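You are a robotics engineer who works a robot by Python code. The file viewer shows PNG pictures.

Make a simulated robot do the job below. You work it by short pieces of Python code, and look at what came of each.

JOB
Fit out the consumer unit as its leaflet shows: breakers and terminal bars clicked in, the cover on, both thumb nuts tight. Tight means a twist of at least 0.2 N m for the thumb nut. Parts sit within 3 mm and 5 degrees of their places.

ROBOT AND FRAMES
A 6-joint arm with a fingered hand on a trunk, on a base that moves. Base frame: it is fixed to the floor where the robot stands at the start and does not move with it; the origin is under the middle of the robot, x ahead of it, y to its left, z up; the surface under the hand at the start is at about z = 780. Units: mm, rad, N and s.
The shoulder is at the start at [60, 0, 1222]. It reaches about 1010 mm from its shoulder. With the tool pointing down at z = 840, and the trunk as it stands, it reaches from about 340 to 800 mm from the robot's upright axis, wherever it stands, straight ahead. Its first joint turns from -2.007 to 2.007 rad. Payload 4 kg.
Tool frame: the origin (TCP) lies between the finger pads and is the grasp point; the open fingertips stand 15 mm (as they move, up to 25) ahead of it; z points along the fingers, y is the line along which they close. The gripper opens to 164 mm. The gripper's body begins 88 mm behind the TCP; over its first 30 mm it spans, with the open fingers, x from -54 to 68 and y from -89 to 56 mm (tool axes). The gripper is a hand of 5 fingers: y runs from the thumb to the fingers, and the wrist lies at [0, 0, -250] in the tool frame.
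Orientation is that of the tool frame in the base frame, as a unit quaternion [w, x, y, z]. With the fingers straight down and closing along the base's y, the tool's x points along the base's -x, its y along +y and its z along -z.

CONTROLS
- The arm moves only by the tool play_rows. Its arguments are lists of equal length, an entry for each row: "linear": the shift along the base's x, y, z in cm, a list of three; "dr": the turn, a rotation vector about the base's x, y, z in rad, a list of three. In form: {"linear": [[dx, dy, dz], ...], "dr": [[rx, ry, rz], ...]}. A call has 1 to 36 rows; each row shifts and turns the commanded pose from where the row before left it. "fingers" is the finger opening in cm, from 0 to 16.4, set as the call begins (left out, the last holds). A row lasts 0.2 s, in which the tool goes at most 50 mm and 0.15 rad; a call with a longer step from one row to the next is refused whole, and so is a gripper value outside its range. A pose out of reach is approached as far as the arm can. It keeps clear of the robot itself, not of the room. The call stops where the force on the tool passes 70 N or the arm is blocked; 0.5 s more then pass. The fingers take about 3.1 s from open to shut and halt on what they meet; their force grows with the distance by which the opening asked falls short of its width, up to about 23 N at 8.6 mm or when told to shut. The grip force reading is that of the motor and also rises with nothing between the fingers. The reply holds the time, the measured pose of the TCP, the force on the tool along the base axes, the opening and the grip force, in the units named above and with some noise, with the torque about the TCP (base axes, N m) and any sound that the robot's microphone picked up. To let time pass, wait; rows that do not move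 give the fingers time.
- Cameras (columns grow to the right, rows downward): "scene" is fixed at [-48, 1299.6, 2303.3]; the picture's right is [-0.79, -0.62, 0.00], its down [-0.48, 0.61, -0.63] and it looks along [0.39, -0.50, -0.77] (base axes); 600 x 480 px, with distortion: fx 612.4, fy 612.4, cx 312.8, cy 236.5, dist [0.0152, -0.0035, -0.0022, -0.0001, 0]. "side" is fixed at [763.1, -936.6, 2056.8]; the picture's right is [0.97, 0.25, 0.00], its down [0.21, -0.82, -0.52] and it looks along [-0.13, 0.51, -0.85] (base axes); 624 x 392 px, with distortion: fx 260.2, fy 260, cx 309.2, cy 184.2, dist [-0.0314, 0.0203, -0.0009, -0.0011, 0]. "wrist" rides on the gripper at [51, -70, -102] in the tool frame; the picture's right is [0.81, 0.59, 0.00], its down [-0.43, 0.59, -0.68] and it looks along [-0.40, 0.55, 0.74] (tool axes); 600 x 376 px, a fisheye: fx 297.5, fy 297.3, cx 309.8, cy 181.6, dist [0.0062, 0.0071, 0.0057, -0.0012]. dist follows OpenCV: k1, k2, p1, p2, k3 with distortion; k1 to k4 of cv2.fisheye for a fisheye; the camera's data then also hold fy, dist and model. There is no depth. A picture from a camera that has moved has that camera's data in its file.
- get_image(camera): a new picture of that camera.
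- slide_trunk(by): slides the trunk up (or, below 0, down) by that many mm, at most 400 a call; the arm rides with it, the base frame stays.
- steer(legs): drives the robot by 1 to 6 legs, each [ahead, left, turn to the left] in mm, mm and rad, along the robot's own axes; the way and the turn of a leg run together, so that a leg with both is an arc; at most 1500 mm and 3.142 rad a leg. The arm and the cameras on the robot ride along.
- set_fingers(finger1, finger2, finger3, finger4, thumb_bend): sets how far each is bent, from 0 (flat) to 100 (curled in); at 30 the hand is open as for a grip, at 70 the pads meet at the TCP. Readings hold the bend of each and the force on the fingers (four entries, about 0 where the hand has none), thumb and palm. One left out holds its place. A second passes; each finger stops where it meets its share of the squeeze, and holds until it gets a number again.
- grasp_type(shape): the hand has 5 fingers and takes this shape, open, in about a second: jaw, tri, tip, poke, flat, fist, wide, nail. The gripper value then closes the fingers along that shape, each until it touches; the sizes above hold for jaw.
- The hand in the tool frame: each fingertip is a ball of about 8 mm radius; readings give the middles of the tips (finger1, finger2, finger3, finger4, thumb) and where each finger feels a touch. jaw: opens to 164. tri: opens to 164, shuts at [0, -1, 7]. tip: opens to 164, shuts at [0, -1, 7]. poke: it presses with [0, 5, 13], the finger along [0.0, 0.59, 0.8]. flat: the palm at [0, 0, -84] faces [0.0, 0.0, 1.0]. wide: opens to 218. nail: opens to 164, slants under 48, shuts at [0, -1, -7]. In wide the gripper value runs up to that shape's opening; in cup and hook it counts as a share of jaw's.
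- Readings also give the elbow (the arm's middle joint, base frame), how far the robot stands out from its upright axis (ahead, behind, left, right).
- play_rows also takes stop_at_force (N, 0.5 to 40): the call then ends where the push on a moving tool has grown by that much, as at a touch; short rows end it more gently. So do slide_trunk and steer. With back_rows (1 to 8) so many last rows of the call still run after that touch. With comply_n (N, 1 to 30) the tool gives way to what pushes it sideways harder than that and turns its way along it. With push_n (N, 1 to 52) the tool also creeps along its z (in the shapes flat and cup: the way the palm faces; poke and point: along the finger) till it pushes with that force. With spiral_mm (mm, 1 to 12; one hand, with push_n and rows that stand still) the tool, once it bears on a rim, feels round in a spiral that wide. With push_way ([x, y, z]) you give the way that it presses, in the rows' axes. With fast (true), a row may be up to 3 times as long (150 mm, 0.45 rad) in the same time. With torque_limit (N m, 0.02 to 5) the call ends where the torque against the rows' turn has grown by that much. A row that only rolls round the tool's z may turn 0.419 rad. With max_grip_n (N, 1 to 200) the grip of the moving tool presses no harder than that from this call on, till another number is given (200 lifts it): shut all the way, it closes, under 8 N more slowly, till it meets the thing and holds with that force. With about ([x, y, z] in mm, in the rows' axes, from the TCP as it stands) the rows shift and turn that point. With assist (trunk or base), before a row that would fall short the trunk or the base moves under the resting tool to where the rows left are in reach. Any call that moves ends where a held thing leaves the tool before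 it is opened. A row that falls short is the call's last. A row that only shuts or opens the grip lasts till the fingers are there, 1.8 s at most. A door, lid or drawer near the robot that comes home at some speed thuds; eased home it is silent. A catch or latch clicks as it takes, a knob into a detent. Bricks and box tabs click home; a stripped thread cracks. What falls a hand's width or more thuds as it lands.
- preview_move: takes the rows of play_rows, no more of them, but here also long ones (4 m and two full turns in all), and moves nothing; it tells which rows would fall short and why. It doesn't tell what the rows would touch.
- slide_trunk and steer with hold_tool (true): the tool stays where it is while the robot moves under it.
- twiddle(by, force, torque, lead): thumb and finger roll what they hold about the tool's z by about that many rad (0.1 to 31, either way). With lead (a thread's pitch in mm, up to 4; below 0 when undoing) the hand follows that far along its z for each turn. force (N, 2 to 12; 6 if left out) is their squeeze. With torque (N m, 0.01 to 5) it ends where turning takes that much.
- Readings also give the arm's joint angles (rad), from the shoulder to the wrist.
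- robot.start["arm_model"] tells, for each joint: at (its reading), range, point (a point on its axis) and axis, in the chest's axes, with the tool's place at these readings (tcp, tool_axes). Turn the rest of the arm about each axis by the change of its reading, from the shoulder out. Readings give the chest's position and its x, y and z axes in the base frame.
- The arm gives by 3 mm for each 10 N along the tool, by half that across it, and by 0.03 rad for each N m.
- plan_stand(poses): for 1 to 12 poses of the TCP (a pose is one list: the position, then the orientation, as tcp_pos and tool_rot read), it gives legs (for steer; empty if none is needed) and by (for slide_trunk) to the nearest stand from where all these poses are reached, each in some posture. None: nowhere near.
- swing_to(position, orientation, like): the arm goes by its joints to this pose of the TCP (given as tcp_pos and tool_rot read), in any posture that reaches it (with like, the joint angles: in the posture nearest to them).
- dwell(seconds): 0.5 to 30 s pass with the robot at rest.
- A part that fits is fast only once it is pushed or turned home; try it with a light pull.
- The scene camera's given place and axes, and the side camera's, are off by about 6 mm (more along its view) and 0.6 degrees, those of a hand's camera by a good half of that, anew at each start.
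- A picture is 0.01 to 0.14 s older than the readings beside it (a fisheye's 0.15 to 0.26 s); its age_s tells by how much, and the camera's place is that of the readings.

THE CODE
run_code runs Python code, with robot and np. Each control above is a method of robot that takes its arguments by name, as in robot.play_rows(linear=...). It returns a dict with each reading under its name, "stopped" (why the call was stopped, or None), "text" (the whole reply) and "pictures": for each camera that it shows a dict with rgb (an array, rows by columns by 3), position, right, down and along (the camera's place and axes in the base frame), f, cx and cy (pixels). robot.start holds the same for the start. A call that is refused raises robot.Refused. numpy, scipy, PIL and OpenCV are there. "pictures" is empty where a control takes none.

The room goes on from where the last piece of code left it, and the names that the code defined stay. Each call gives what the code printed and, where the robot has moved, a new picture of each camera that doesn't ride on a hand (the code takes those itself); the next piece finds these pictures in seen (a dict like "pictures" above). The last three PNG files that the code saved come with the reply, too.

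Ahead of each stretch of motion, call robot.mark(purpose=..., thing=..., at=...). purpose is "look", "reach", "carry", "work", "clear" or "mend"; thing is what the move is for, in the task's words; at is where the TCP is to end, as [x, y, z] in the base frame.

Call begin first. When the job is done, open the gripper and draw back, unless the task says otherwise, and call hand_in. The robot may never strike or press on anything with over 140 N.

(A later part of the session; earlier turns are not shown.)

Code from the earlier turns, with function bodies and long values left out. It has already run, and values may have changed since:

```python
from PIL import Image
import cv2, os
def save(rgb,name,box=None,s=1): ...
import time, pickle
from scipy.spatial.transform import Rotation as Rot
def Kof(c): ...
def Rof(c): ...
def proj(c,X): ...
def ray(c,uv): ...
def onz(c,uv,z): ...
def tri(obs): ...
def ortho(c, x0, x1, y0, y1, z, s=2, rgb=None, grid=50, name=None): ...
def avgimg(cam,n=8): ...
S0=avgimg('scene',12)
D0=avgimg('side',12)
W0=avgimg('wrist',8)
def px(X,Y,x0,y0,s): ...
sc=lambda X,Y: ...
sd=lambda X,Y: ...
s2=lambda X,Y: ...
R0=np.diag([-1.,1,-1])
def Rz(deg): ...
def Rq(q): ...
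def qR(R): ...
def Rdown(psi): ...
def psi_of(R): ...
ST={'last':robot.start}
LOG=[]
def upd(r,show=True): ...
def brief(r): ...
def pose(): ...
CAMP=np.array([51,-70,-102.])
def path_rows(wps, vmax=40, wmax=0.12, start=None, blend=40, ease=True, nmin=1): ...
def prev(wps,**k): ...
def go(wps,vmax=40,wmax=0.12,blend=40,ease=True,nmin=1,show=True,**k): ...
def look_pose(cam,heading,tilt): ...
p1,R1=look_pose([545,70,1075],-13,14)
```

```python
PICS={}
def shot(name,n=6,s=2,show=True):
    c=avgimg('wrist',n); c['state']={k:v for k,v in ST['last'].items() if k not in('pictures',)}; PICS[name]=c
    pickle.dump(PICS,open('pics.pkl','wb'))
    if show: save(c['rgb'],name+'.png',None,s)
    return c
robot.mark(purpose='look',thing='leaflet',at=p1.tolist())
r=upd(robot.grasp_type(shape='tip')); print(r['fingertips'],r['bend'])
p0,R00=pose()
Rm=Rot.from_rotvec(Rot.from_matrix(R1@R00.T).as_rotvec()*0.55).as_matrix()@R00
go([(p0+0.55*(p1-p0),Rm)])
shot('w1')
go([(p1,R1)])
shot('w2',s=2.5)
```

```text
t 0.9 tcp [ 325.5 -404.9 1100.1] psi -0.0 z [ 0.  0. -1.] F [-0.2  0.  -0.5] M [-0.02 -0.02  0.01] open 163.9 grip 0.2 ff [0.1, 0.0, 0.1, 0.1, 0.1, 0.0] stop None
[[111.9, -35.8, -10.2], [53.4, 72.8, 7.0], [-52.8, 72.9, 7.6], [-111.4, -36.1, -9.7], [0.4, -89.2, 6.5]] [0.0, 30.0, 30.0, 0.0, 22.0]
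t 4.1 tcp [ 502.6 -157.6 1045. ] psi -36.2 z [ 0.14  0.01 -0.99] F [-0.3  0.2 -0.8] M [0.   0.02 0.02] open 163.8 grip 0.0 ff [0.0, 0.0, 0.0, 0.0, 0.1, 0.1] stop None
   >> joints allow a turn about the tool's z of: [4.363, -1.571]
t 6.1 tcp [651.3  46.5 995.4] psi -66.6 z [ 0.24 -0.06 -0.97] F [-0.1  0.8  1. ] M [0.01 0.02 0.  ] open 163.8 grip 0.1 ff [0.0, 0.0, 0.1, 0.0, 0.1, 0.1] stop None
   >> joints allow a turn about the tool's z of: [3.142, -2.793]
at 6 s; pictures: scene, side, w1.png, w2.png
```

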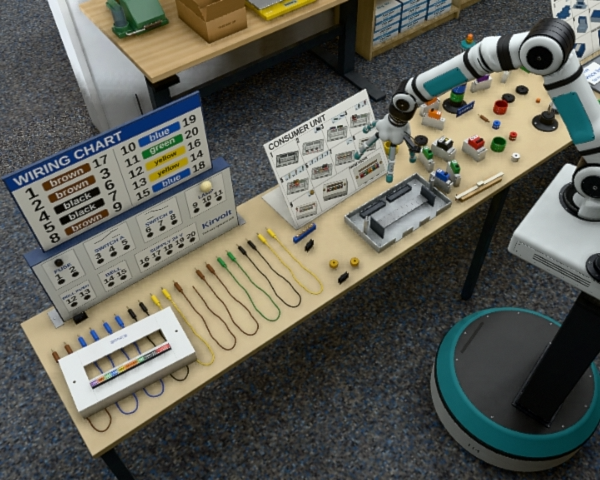

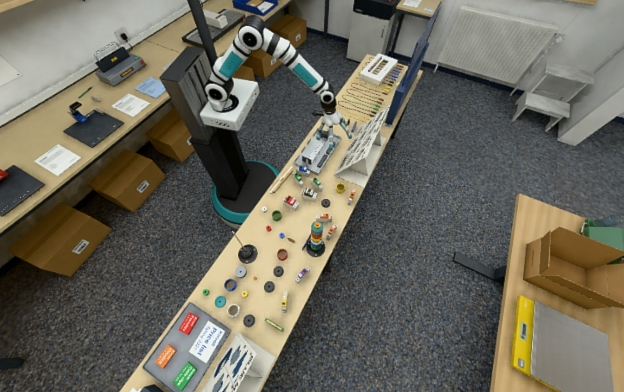

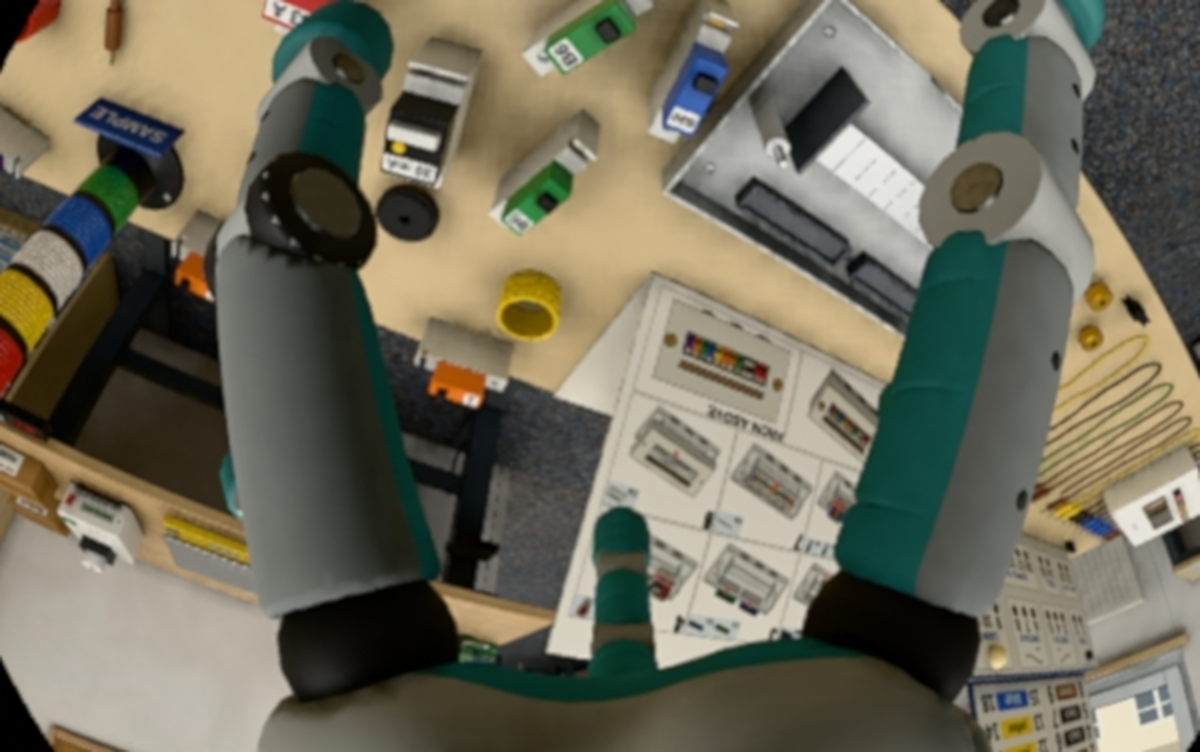

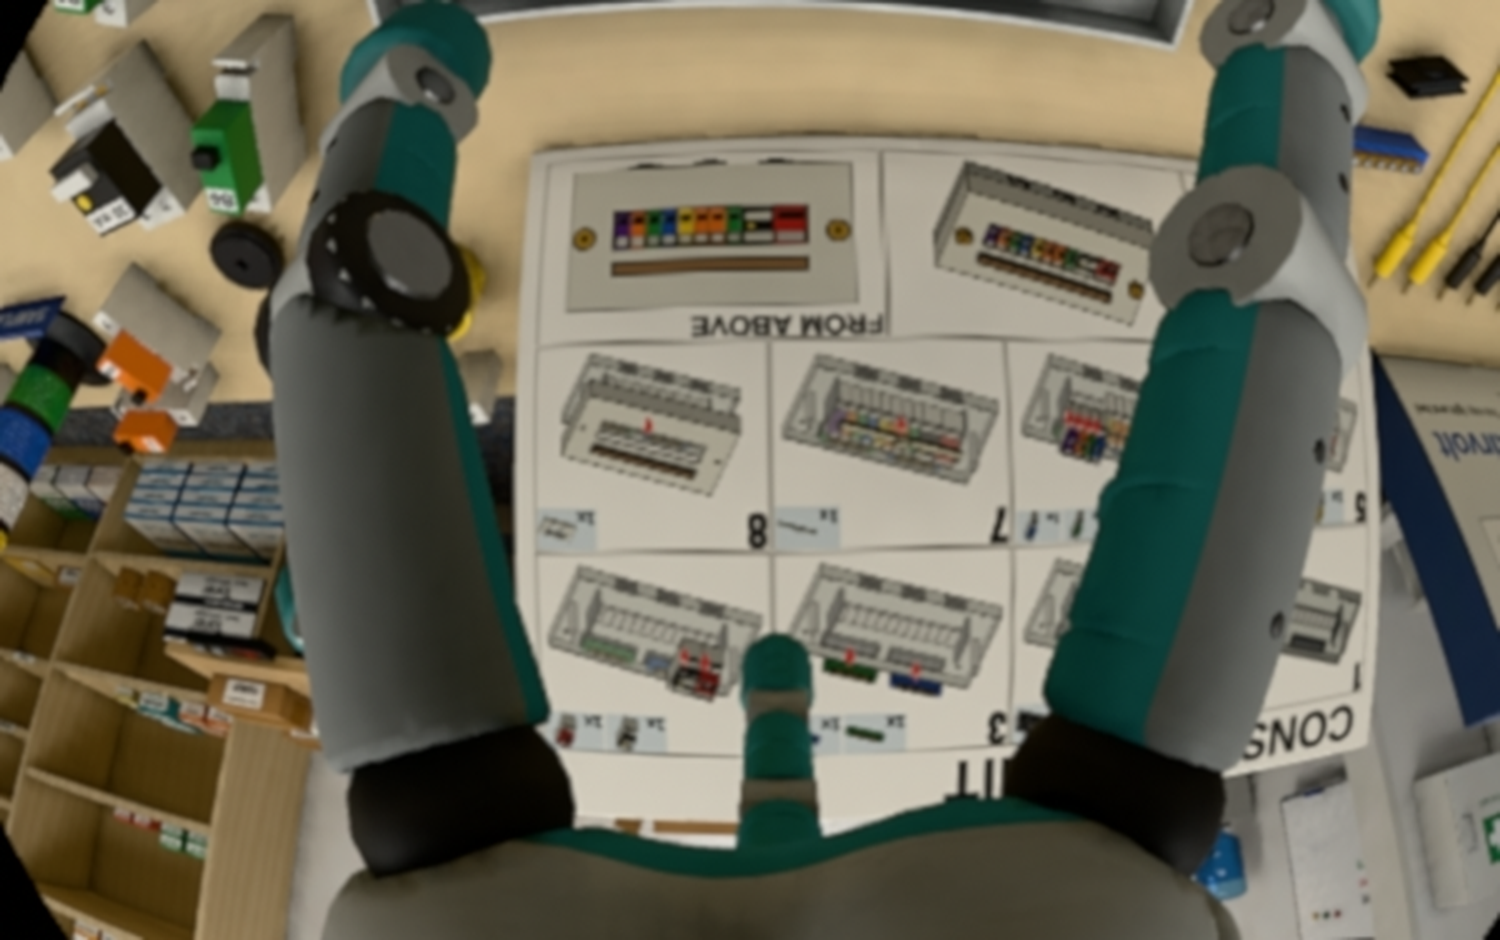

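```python
def planeview(c,O,ex,ey,w,h,s,name=None):
    a=np.arange(int(w*s))/s; b=np.arange(int(h*s))/s
    A,B=np.meshgrid(a,b); X=np.asarray(O)+A[...,None]*np.asarray(ex)+B[...,None]*np.asarray(ey)
    uv=proj(c,X).astype(np.float32); im=cv2.remap(c['rgb'],uv[...,0],uv[...,1],cv2.INTER_LANCZOS4)
    if name: Image.fromarray(im).save(name)
    return im
LT=np.array([925,296,1046.]); ex=np.array([-0.222,-0.975,0]); ey=np.array([-0.485,0.11,-0.868])
p2,R2=look_pose([590,235,1075],-13,14)
robot.mark(purpose='look',thing='leaflet',at=p2.tolist())
go([(p2,R2)])
shot('w3',n=10,show=False)
planeview(PICS['w2'],LT+ex*160,ex,ey,280,320,4.5,'a.png')
planeview(PICS['w3'],LT-ex*10,ex,ey,280,320,4.5,'b.png')
save(PICS['w3']['rgb'],'c.png',None,2)
```

```text
t 7.8 tcp [694.3 210.  996.4] psi -66.2 z [ 0.23 -0.06 -0.97] F [ 0.2 -0.3  0.4] M [-0.02 -0.01 -0.03] open 163.8 grip 0.1 ff [0.0, 0.0, 0.0, 0.1, 0.0, 0.1] stop None
   >> joints allow a turn about the tool's z of: [2.793, -2.967]
at 8 s; pictures: scene, side, a.png, b.png, c.png
```

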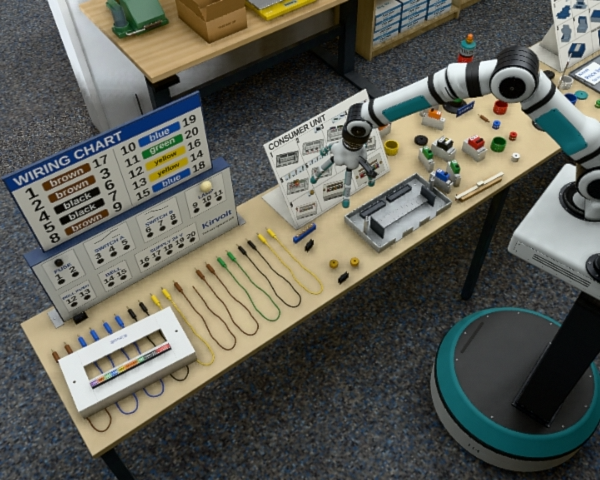

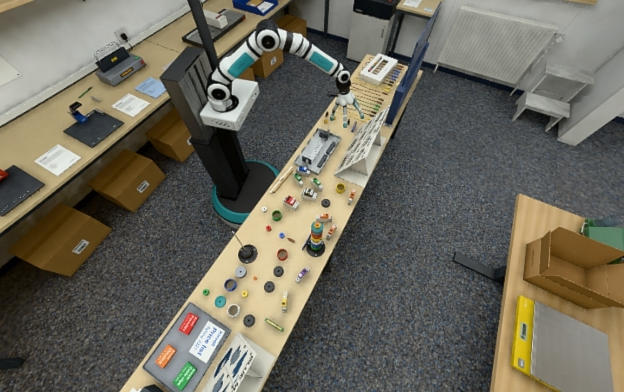

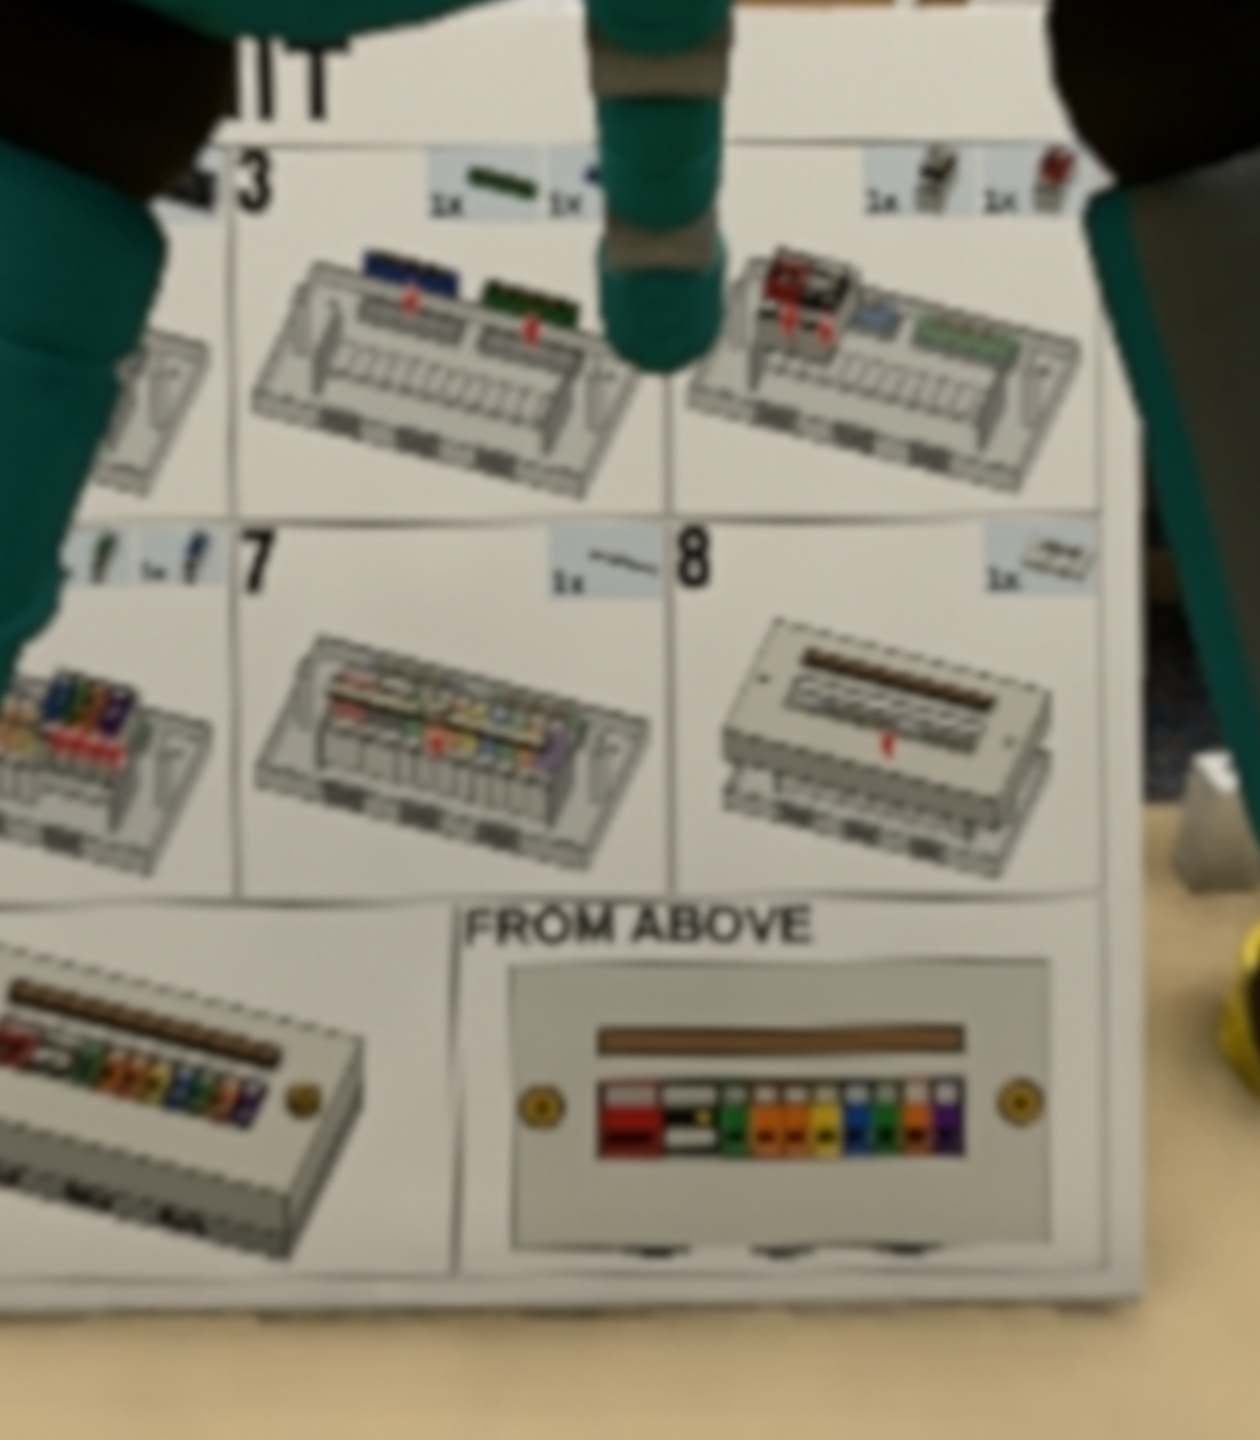

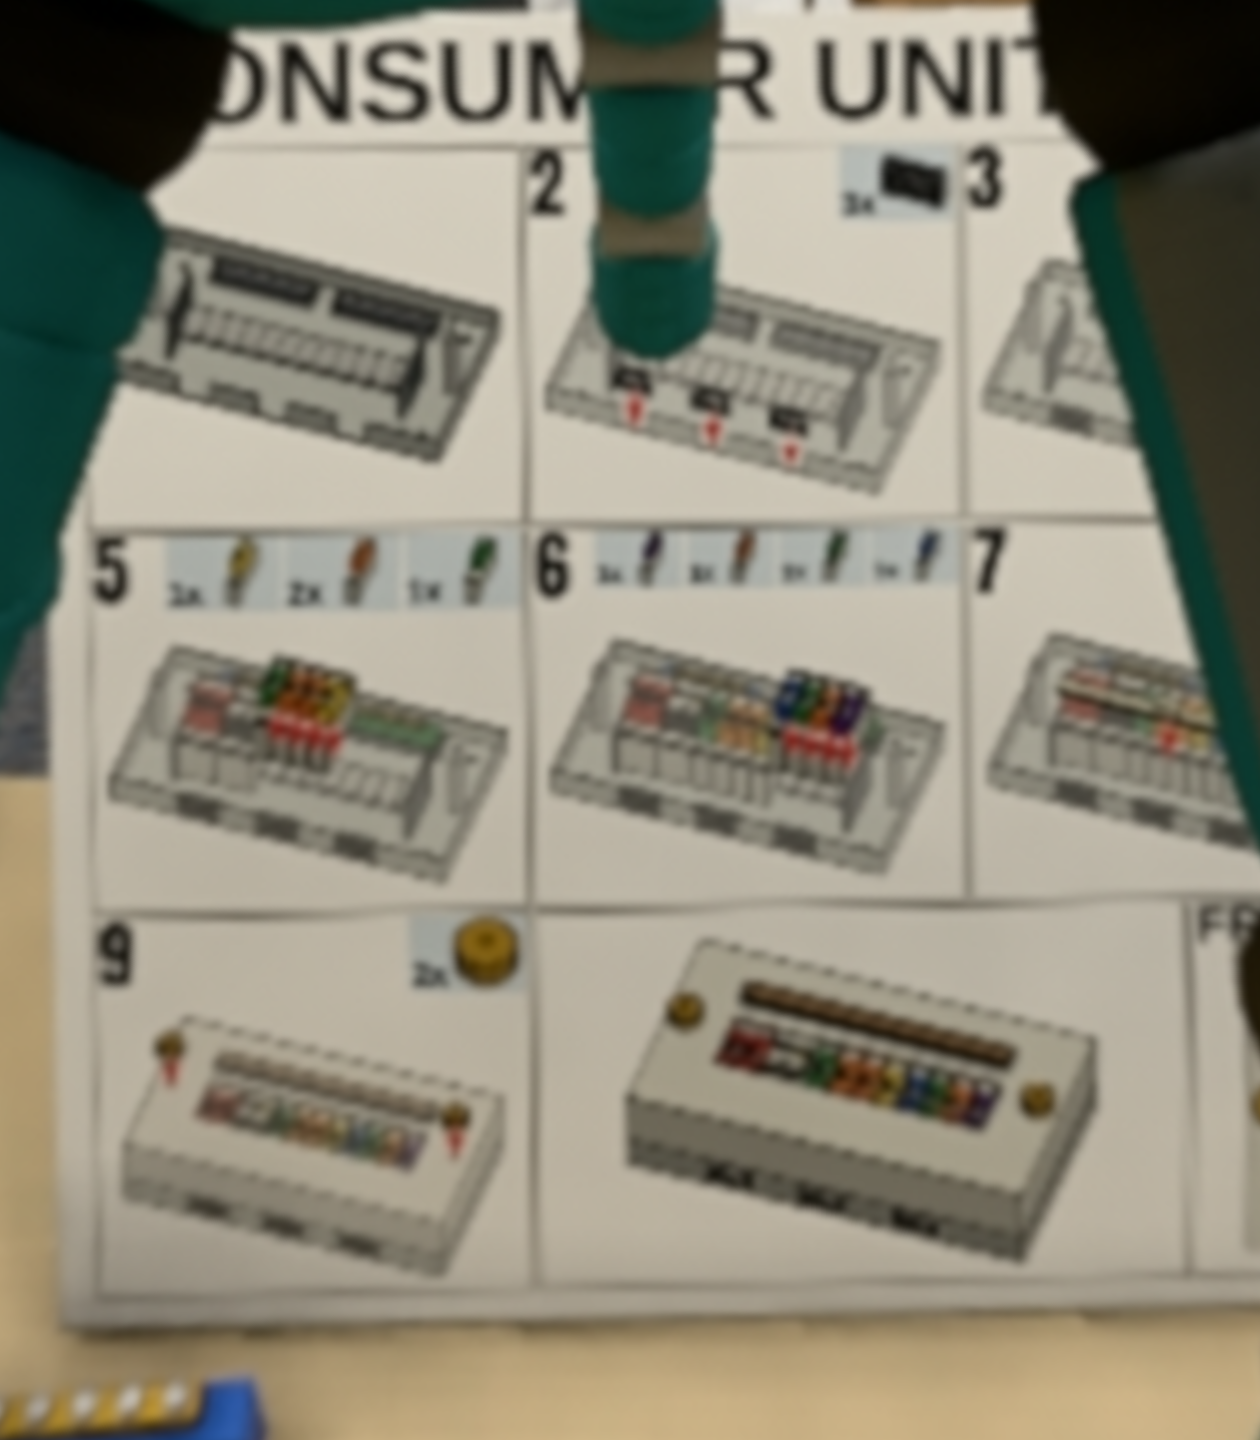

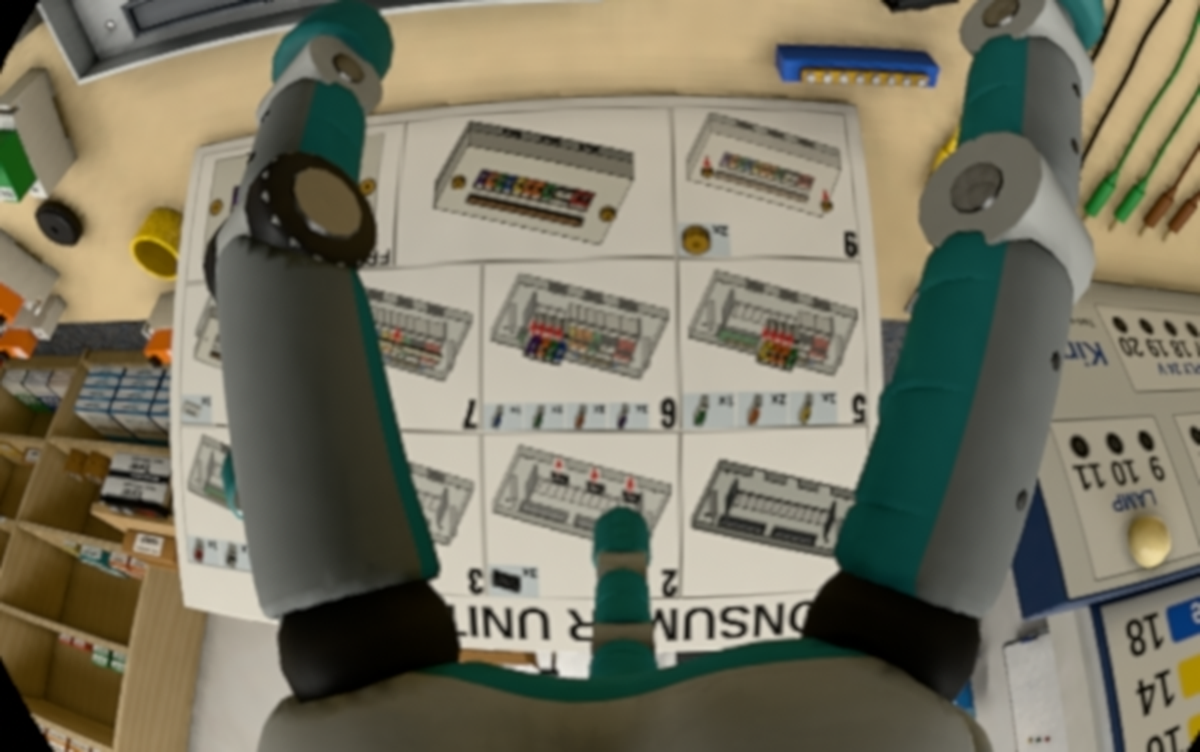

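```python
S1=avgimg('scene',16); D1=avgimg('side',16)
save(S1['rgb'],'a.png',(10,230,210,440),6)
save(D1['rgb'],'b.png',(340,5,450,135),9)
save(PICS['w1']['rgb'],'c.png',(490,200,600,330),9)
```

```text
at 8 s; pictures: a.png, b.png, c.png
```

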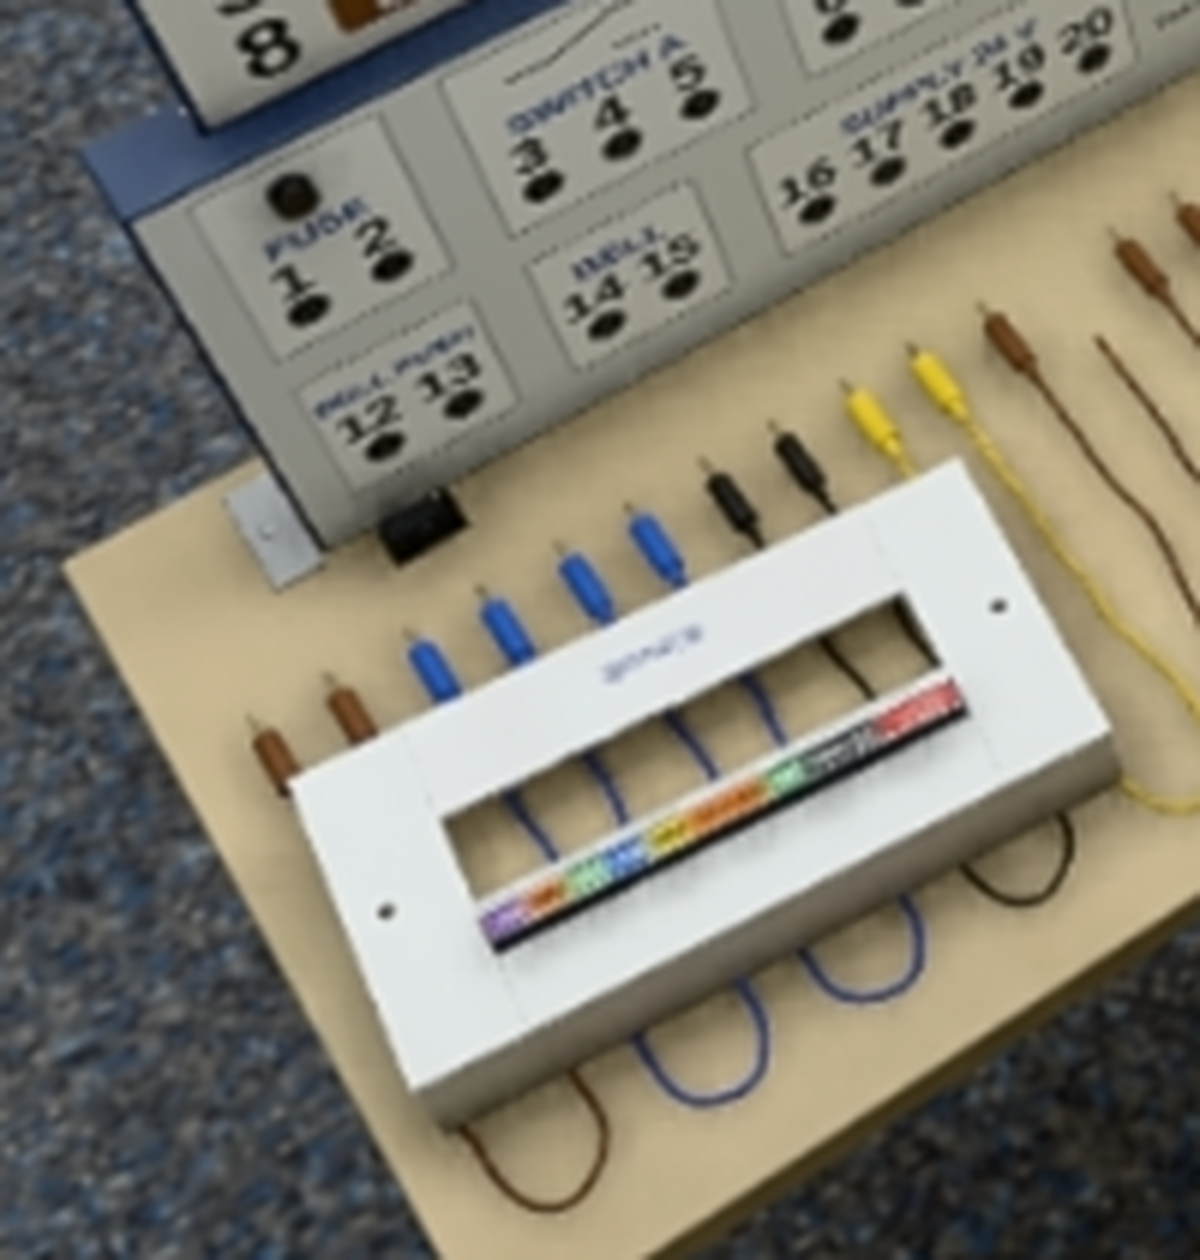

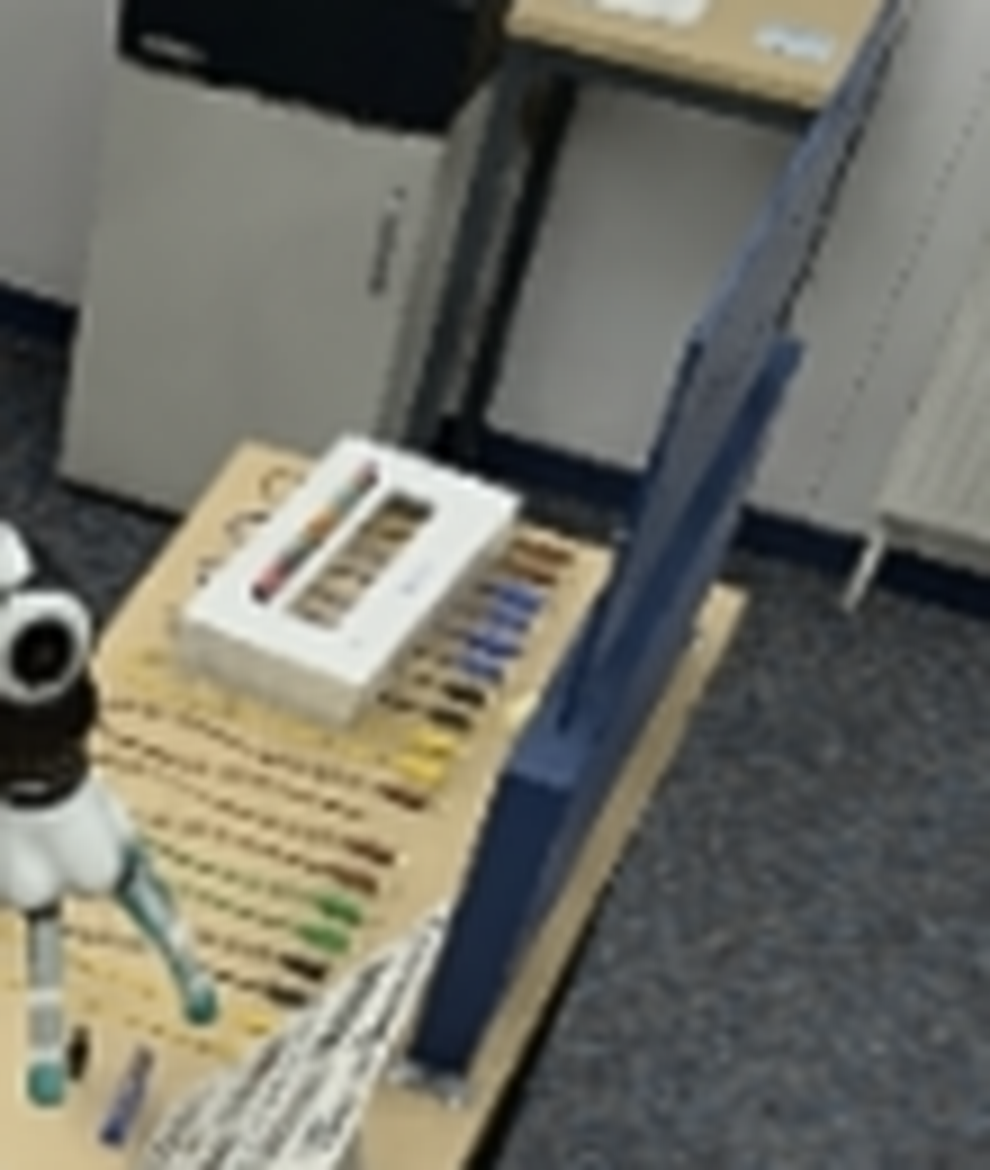

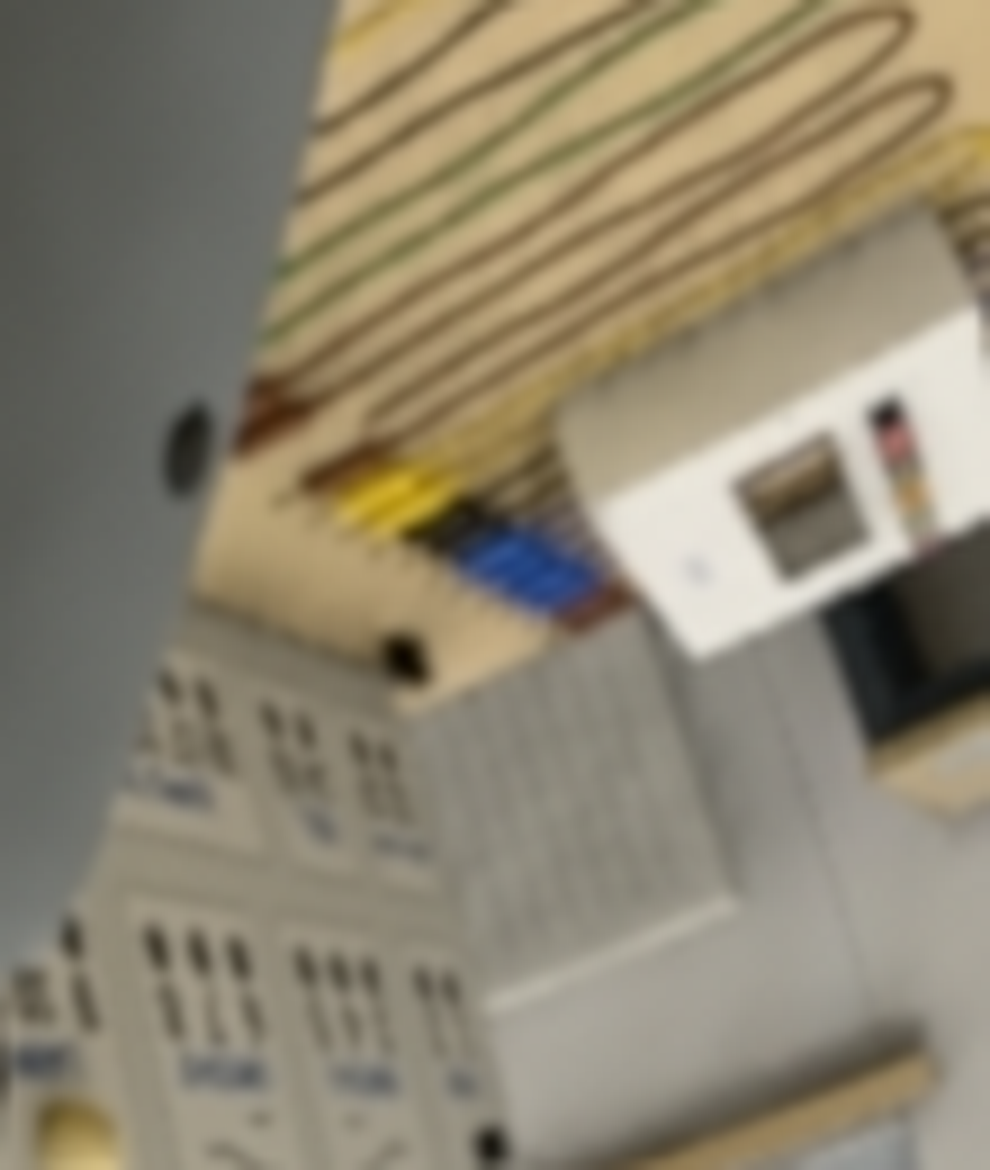

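```python
def zoom(c,X,half=40,s=12,name=None,lines=None,pts=None,gamma=1.0,uv=None,ticks=True,ret=False):
    # crop around a 3-D point, with pixel ticks; lines: list of (A,B,colour)
    u=proj(c,X) if uv is None else np.array(uv,float)
    hx,hy=(half,half) if np.isscalar(half) else half
    x0,y0=int(round(u[0]-hx)),int(round(u[1]-hy))
    M=np.array([[1/s,0,x0],[0,1/s,y0]],float)
    im=cv2.warpAffine(c['rgb'],M,(int(2*hx*s),int(2*hy*s)),flags=cv2.INTER_CUBIC|cv2.WARP_INVERSE_MAP)
    if gamma!=1: im=(255*(im/255.)**gamma).astype(np.uint8)
    im=np.ascontiguousarray(im); T=lambda q:(np.asarray(q)-[x0,y0])*s
    if lines:
        for L in lines:
            A,B=np.array(L[0],float),np.array(L[1],float); col=L[2] if len(L)>2 else (255,0,255)
            q=T(proj(c,A+np.linspace(0,1,12)[:,None]*(B-A)))
            cv2.polylines(im,[np.round(q*16).astype(np.int32)],False,col,1,cv2.LINE_AA,4)
    if pts is not None:
        for p in pts:
            q=T(proj(c,p)); cv2.drawMarker(im,(int(round(q[0])),int(round(q[1]))),(0,255,255),cv2.MARKER_CROSS,11,1)
    if ticks:
        st=10 if s>=5 else 20
        for x in range(int(np.ceil(x0/st)*st),int(x0+2*hx),st):
            a=int((x-x0)*s); cv2.line(im,(a,0),(a,8),(255,0,0),1); cv2.putText(im,str(x),(a-12,20),0,0.4,(255,0,0),1)
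        for y in range(int(np.ceil(y0/st)*st),int(y0+2*hy),st):
            a=int((y-y0)*s); cv2.line(im,(0,a),(8,a),(255,0,0),1); cv2.putText(im,str(y),(10,a+4),0,0.4,(255,0,0),1)
    if name: Image.fromarray(im).save(name)
    if name and not ret: print(name,'origin',(x0,y0),'scale',s)
    return im
def tile(ims,name,cols=None):
    cols=cols or len(ims); h=max(i.shape[0] for i in ims); w=max(i.shape[1] for i in ims)
    rows=int(np.ceil(len(ims)/cols)); o=np.zeros((rows*h,cols*w,3),np.uint8)
    for k,i in enumerate(ims): o[(k//cols)*h:(k//cols)*h+i.shape[0],(k%cols)*w:(k%cols)*w+i.shape[1]]=i
    Image.fromarray(o).save(name)
GB=[700,355,790]
tile([zoom(PICS['w2'],GB,30,10,gamma=.5),zoom(S0,GB,15,20,gamma=.5)],'a.png')
tile([ortho(PICS['w2'],640,790,270,420,802,4,grid=20),ortho(S0,640,790,270,420,802,4,grid=20),ortho(D0,640,790,270,420,802,4,grid=20)],'b.png')
```

```text
at 8 s; pictures: a.png, b.png
```

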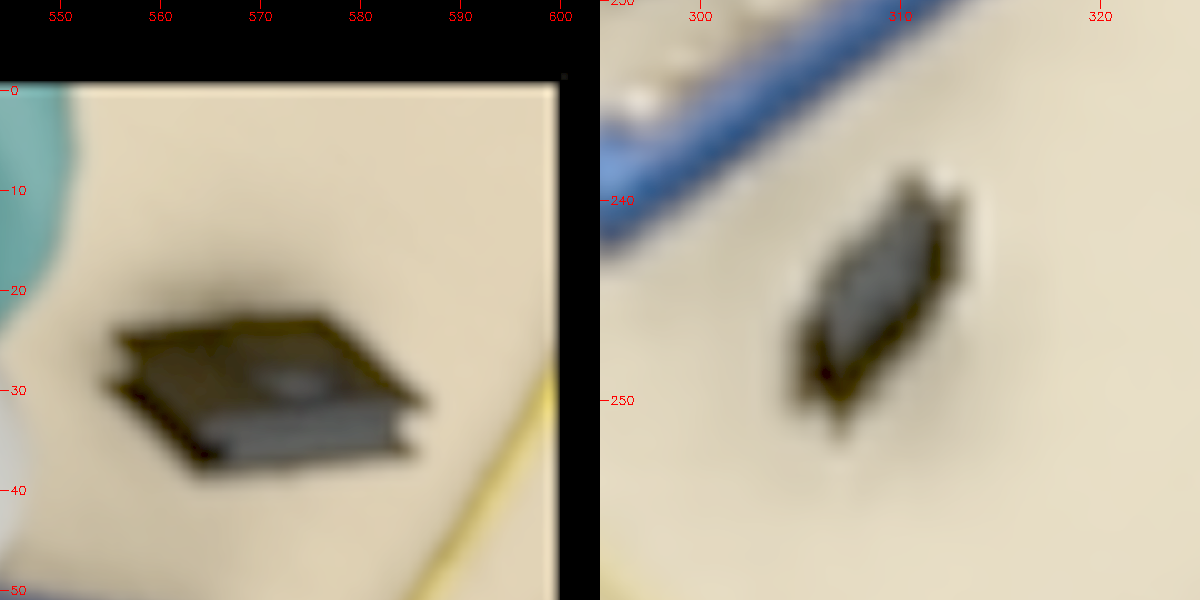

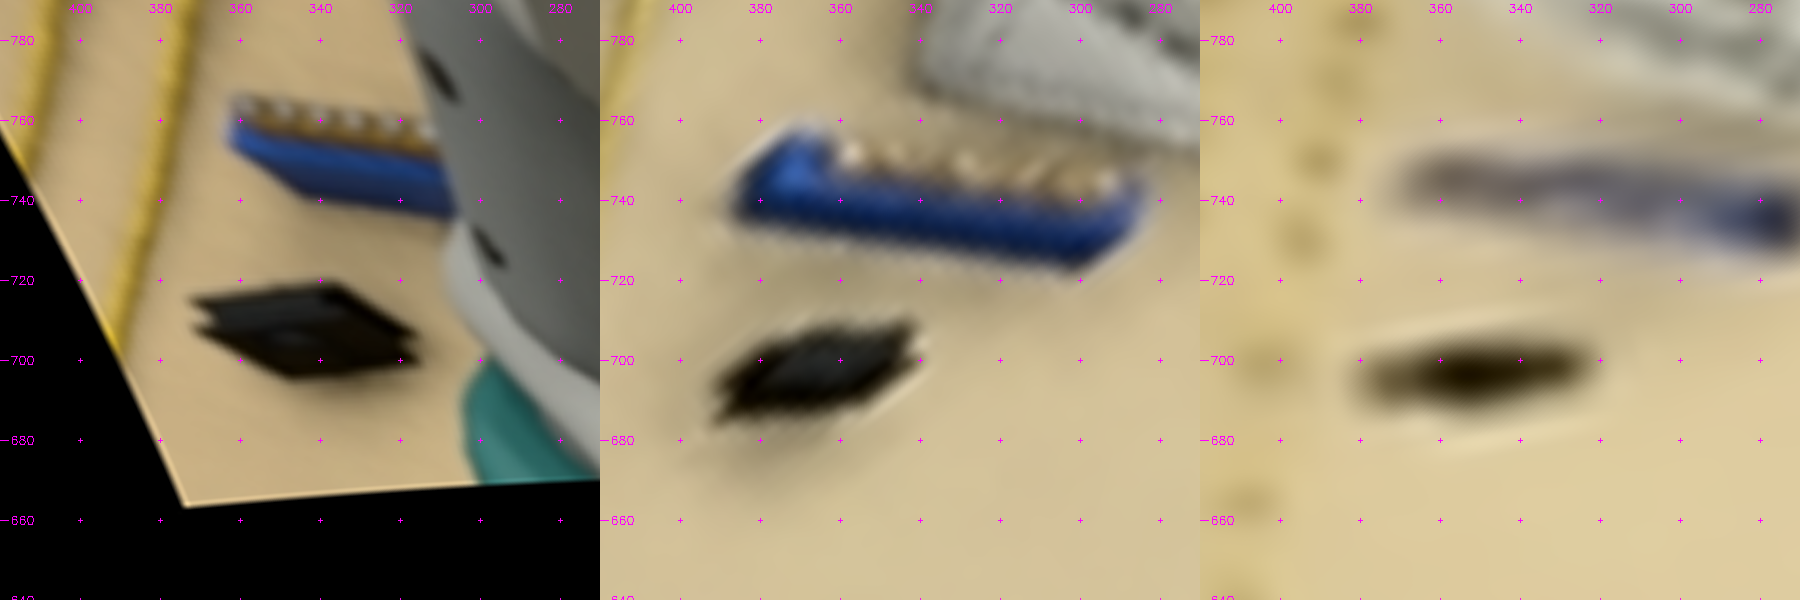

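```python
robot.mark(purpose='reach',thing='grommet',at=[707,354,805])
go([([690,358,875],Rdown(-82))],vmax=30,fingers=7.0)
r=ST['last']; print(r['fingertips'],r['bend'],r['joint angles'])
shot('g1a',n=10)
```

```text
t 10.5 tcp [690.7 358.5 874. ] psi -81.8 z [-0.  0. -1.] F [-0.3  0.1  0.2] M [0.02 0.   0.  ] open 69.4 grip 0.1 ff [0.0, 0.1, 0.1, 0.1, 0.1, 0.1] stop None
   >> joints allow a turn about the tool's z of: [2.618, -3.316]
[[110.9, -35.9, -10.0], [25.5, 34.5, 7.4], [-24.8, 34.9, 7.0], [-111.2, -36.6, -9.0], [-0.1, -43.1, 7.1]] [0.0, 53.0, 53.0, 0.0, 53.0] [-0.515, 1.276, 0.0, 0.798, 0.002, 1.063, 0.37]
at 11 s; pictures: scene, side, g1a.png
```

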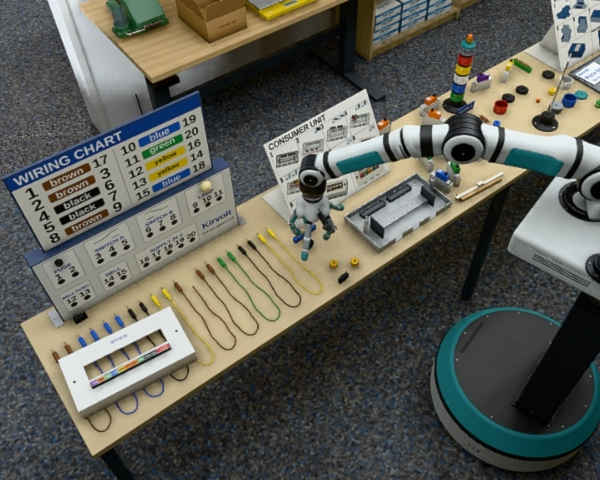

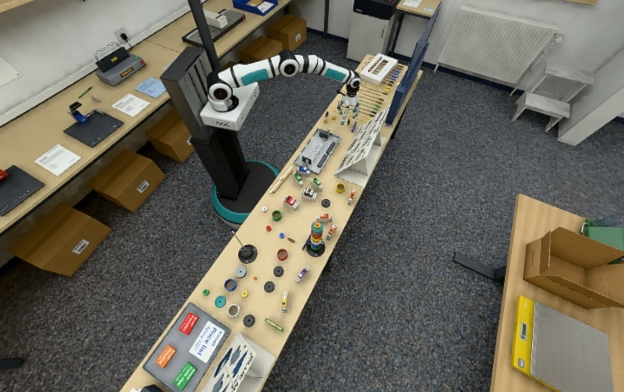

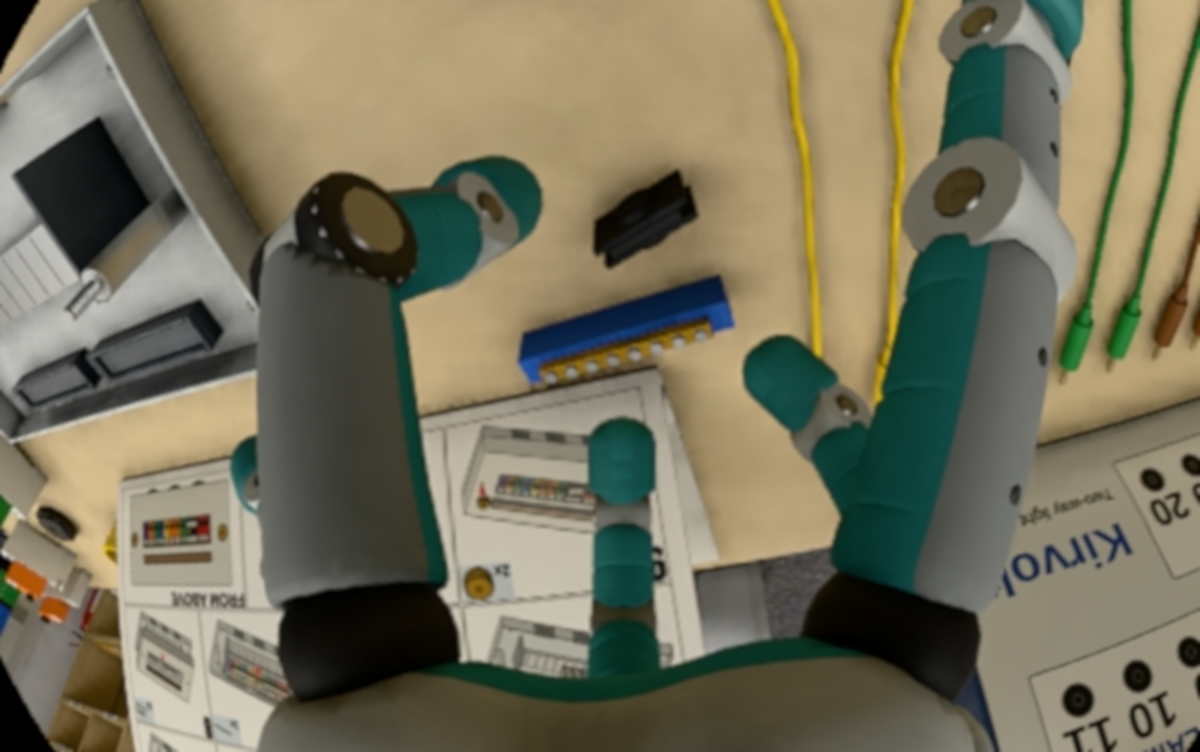

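```python
for i in range(3):
    q=robot.get_image(camera='wrist'); c=q['pictures']['wrist']; print(c['position'],c['along'].round(4).tolist())
W0['state']={k:v for k,v in robot.start.items() if k!='pictures'}; PICS['w0']=W0
# nominal mount from the start
def mount_of(c):
    s=c['state']; R=Rq(s['tool_rot']); return R.T@(c['position']-np.array(s['tcp_pos'])), Rof(c)@R
for k in PICS: 
    p,M=mount_of(PICS[k]); print(k,p,M.round(4).ravel().tolist())
def handmask(c,extra=None):
    m=np.zeros((376,600),np.uint8)
    polys=[[(150,0),(200,0),(200,30),(190,100),(200,180),(222,290),(232,328),(292,330),(292,250),(330,250),(332,322),(400,312),(412,270),(448,130),(452,70),(468,0),(560,0),(555,150),(530,260),(500,330),(505,376),(122,376),(135,320),(105,260),(98,120),(125,50)]]
    for p in polys+(extra or []): cv2.fillPoly(m,[np.array(p,np.int32)],255)
    return m
ims=[]
for k in ['w0','w1','w2','w3','g1a']:
    ims.append(planeview(PICS[k],LT-ex*10-ey*5,ex,ey,440,320,1.3))
tile(ims,'a.png',3)
```

```text
[614.9 398.5 976. ] [0.6012, -0.313, -0.7353]
[614.9 398.5 976. ] [0.6012, -0.313, -0.7353]
[614.9 398.5 976. ] [0.6012, -0.313, -0.7353]
w1 [ 53.15 -69.68 -99.51] [0.8086, 0.5884, -0.0003, -0.4323, 0.5937, -0.6787, -0.3991, 0.5489, 0.7344]
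w2 [  49.68  -70.22 -101.25] [0.8084, 0.5887, -0.0007, -0.4334, 0.5944, -0.6774, -0.3984, 0.5479, 0.7356]
w3 [  50.96  -69.94 -102.2 ] [0.8088, 0.5881, 0.0003, -0.4321, 0.5945, -0.6781, -0.399, 0.5483, 0.7349]
g1a [  50.68  -69.31 -101.87] [0.8097, 0.5868, -0.0015, -0.4317, 0.5939, -0.6789, -0.3975, 0.5503, 0.7343]
w0 [  51.6  -69.2 -102.3] [0.8093, 0.5873, -0.0002, -0.4325, 0.5958, -0.6767, -0.3974, 0.5477, 0.7363]
at 11 s; pictures: a.png
```

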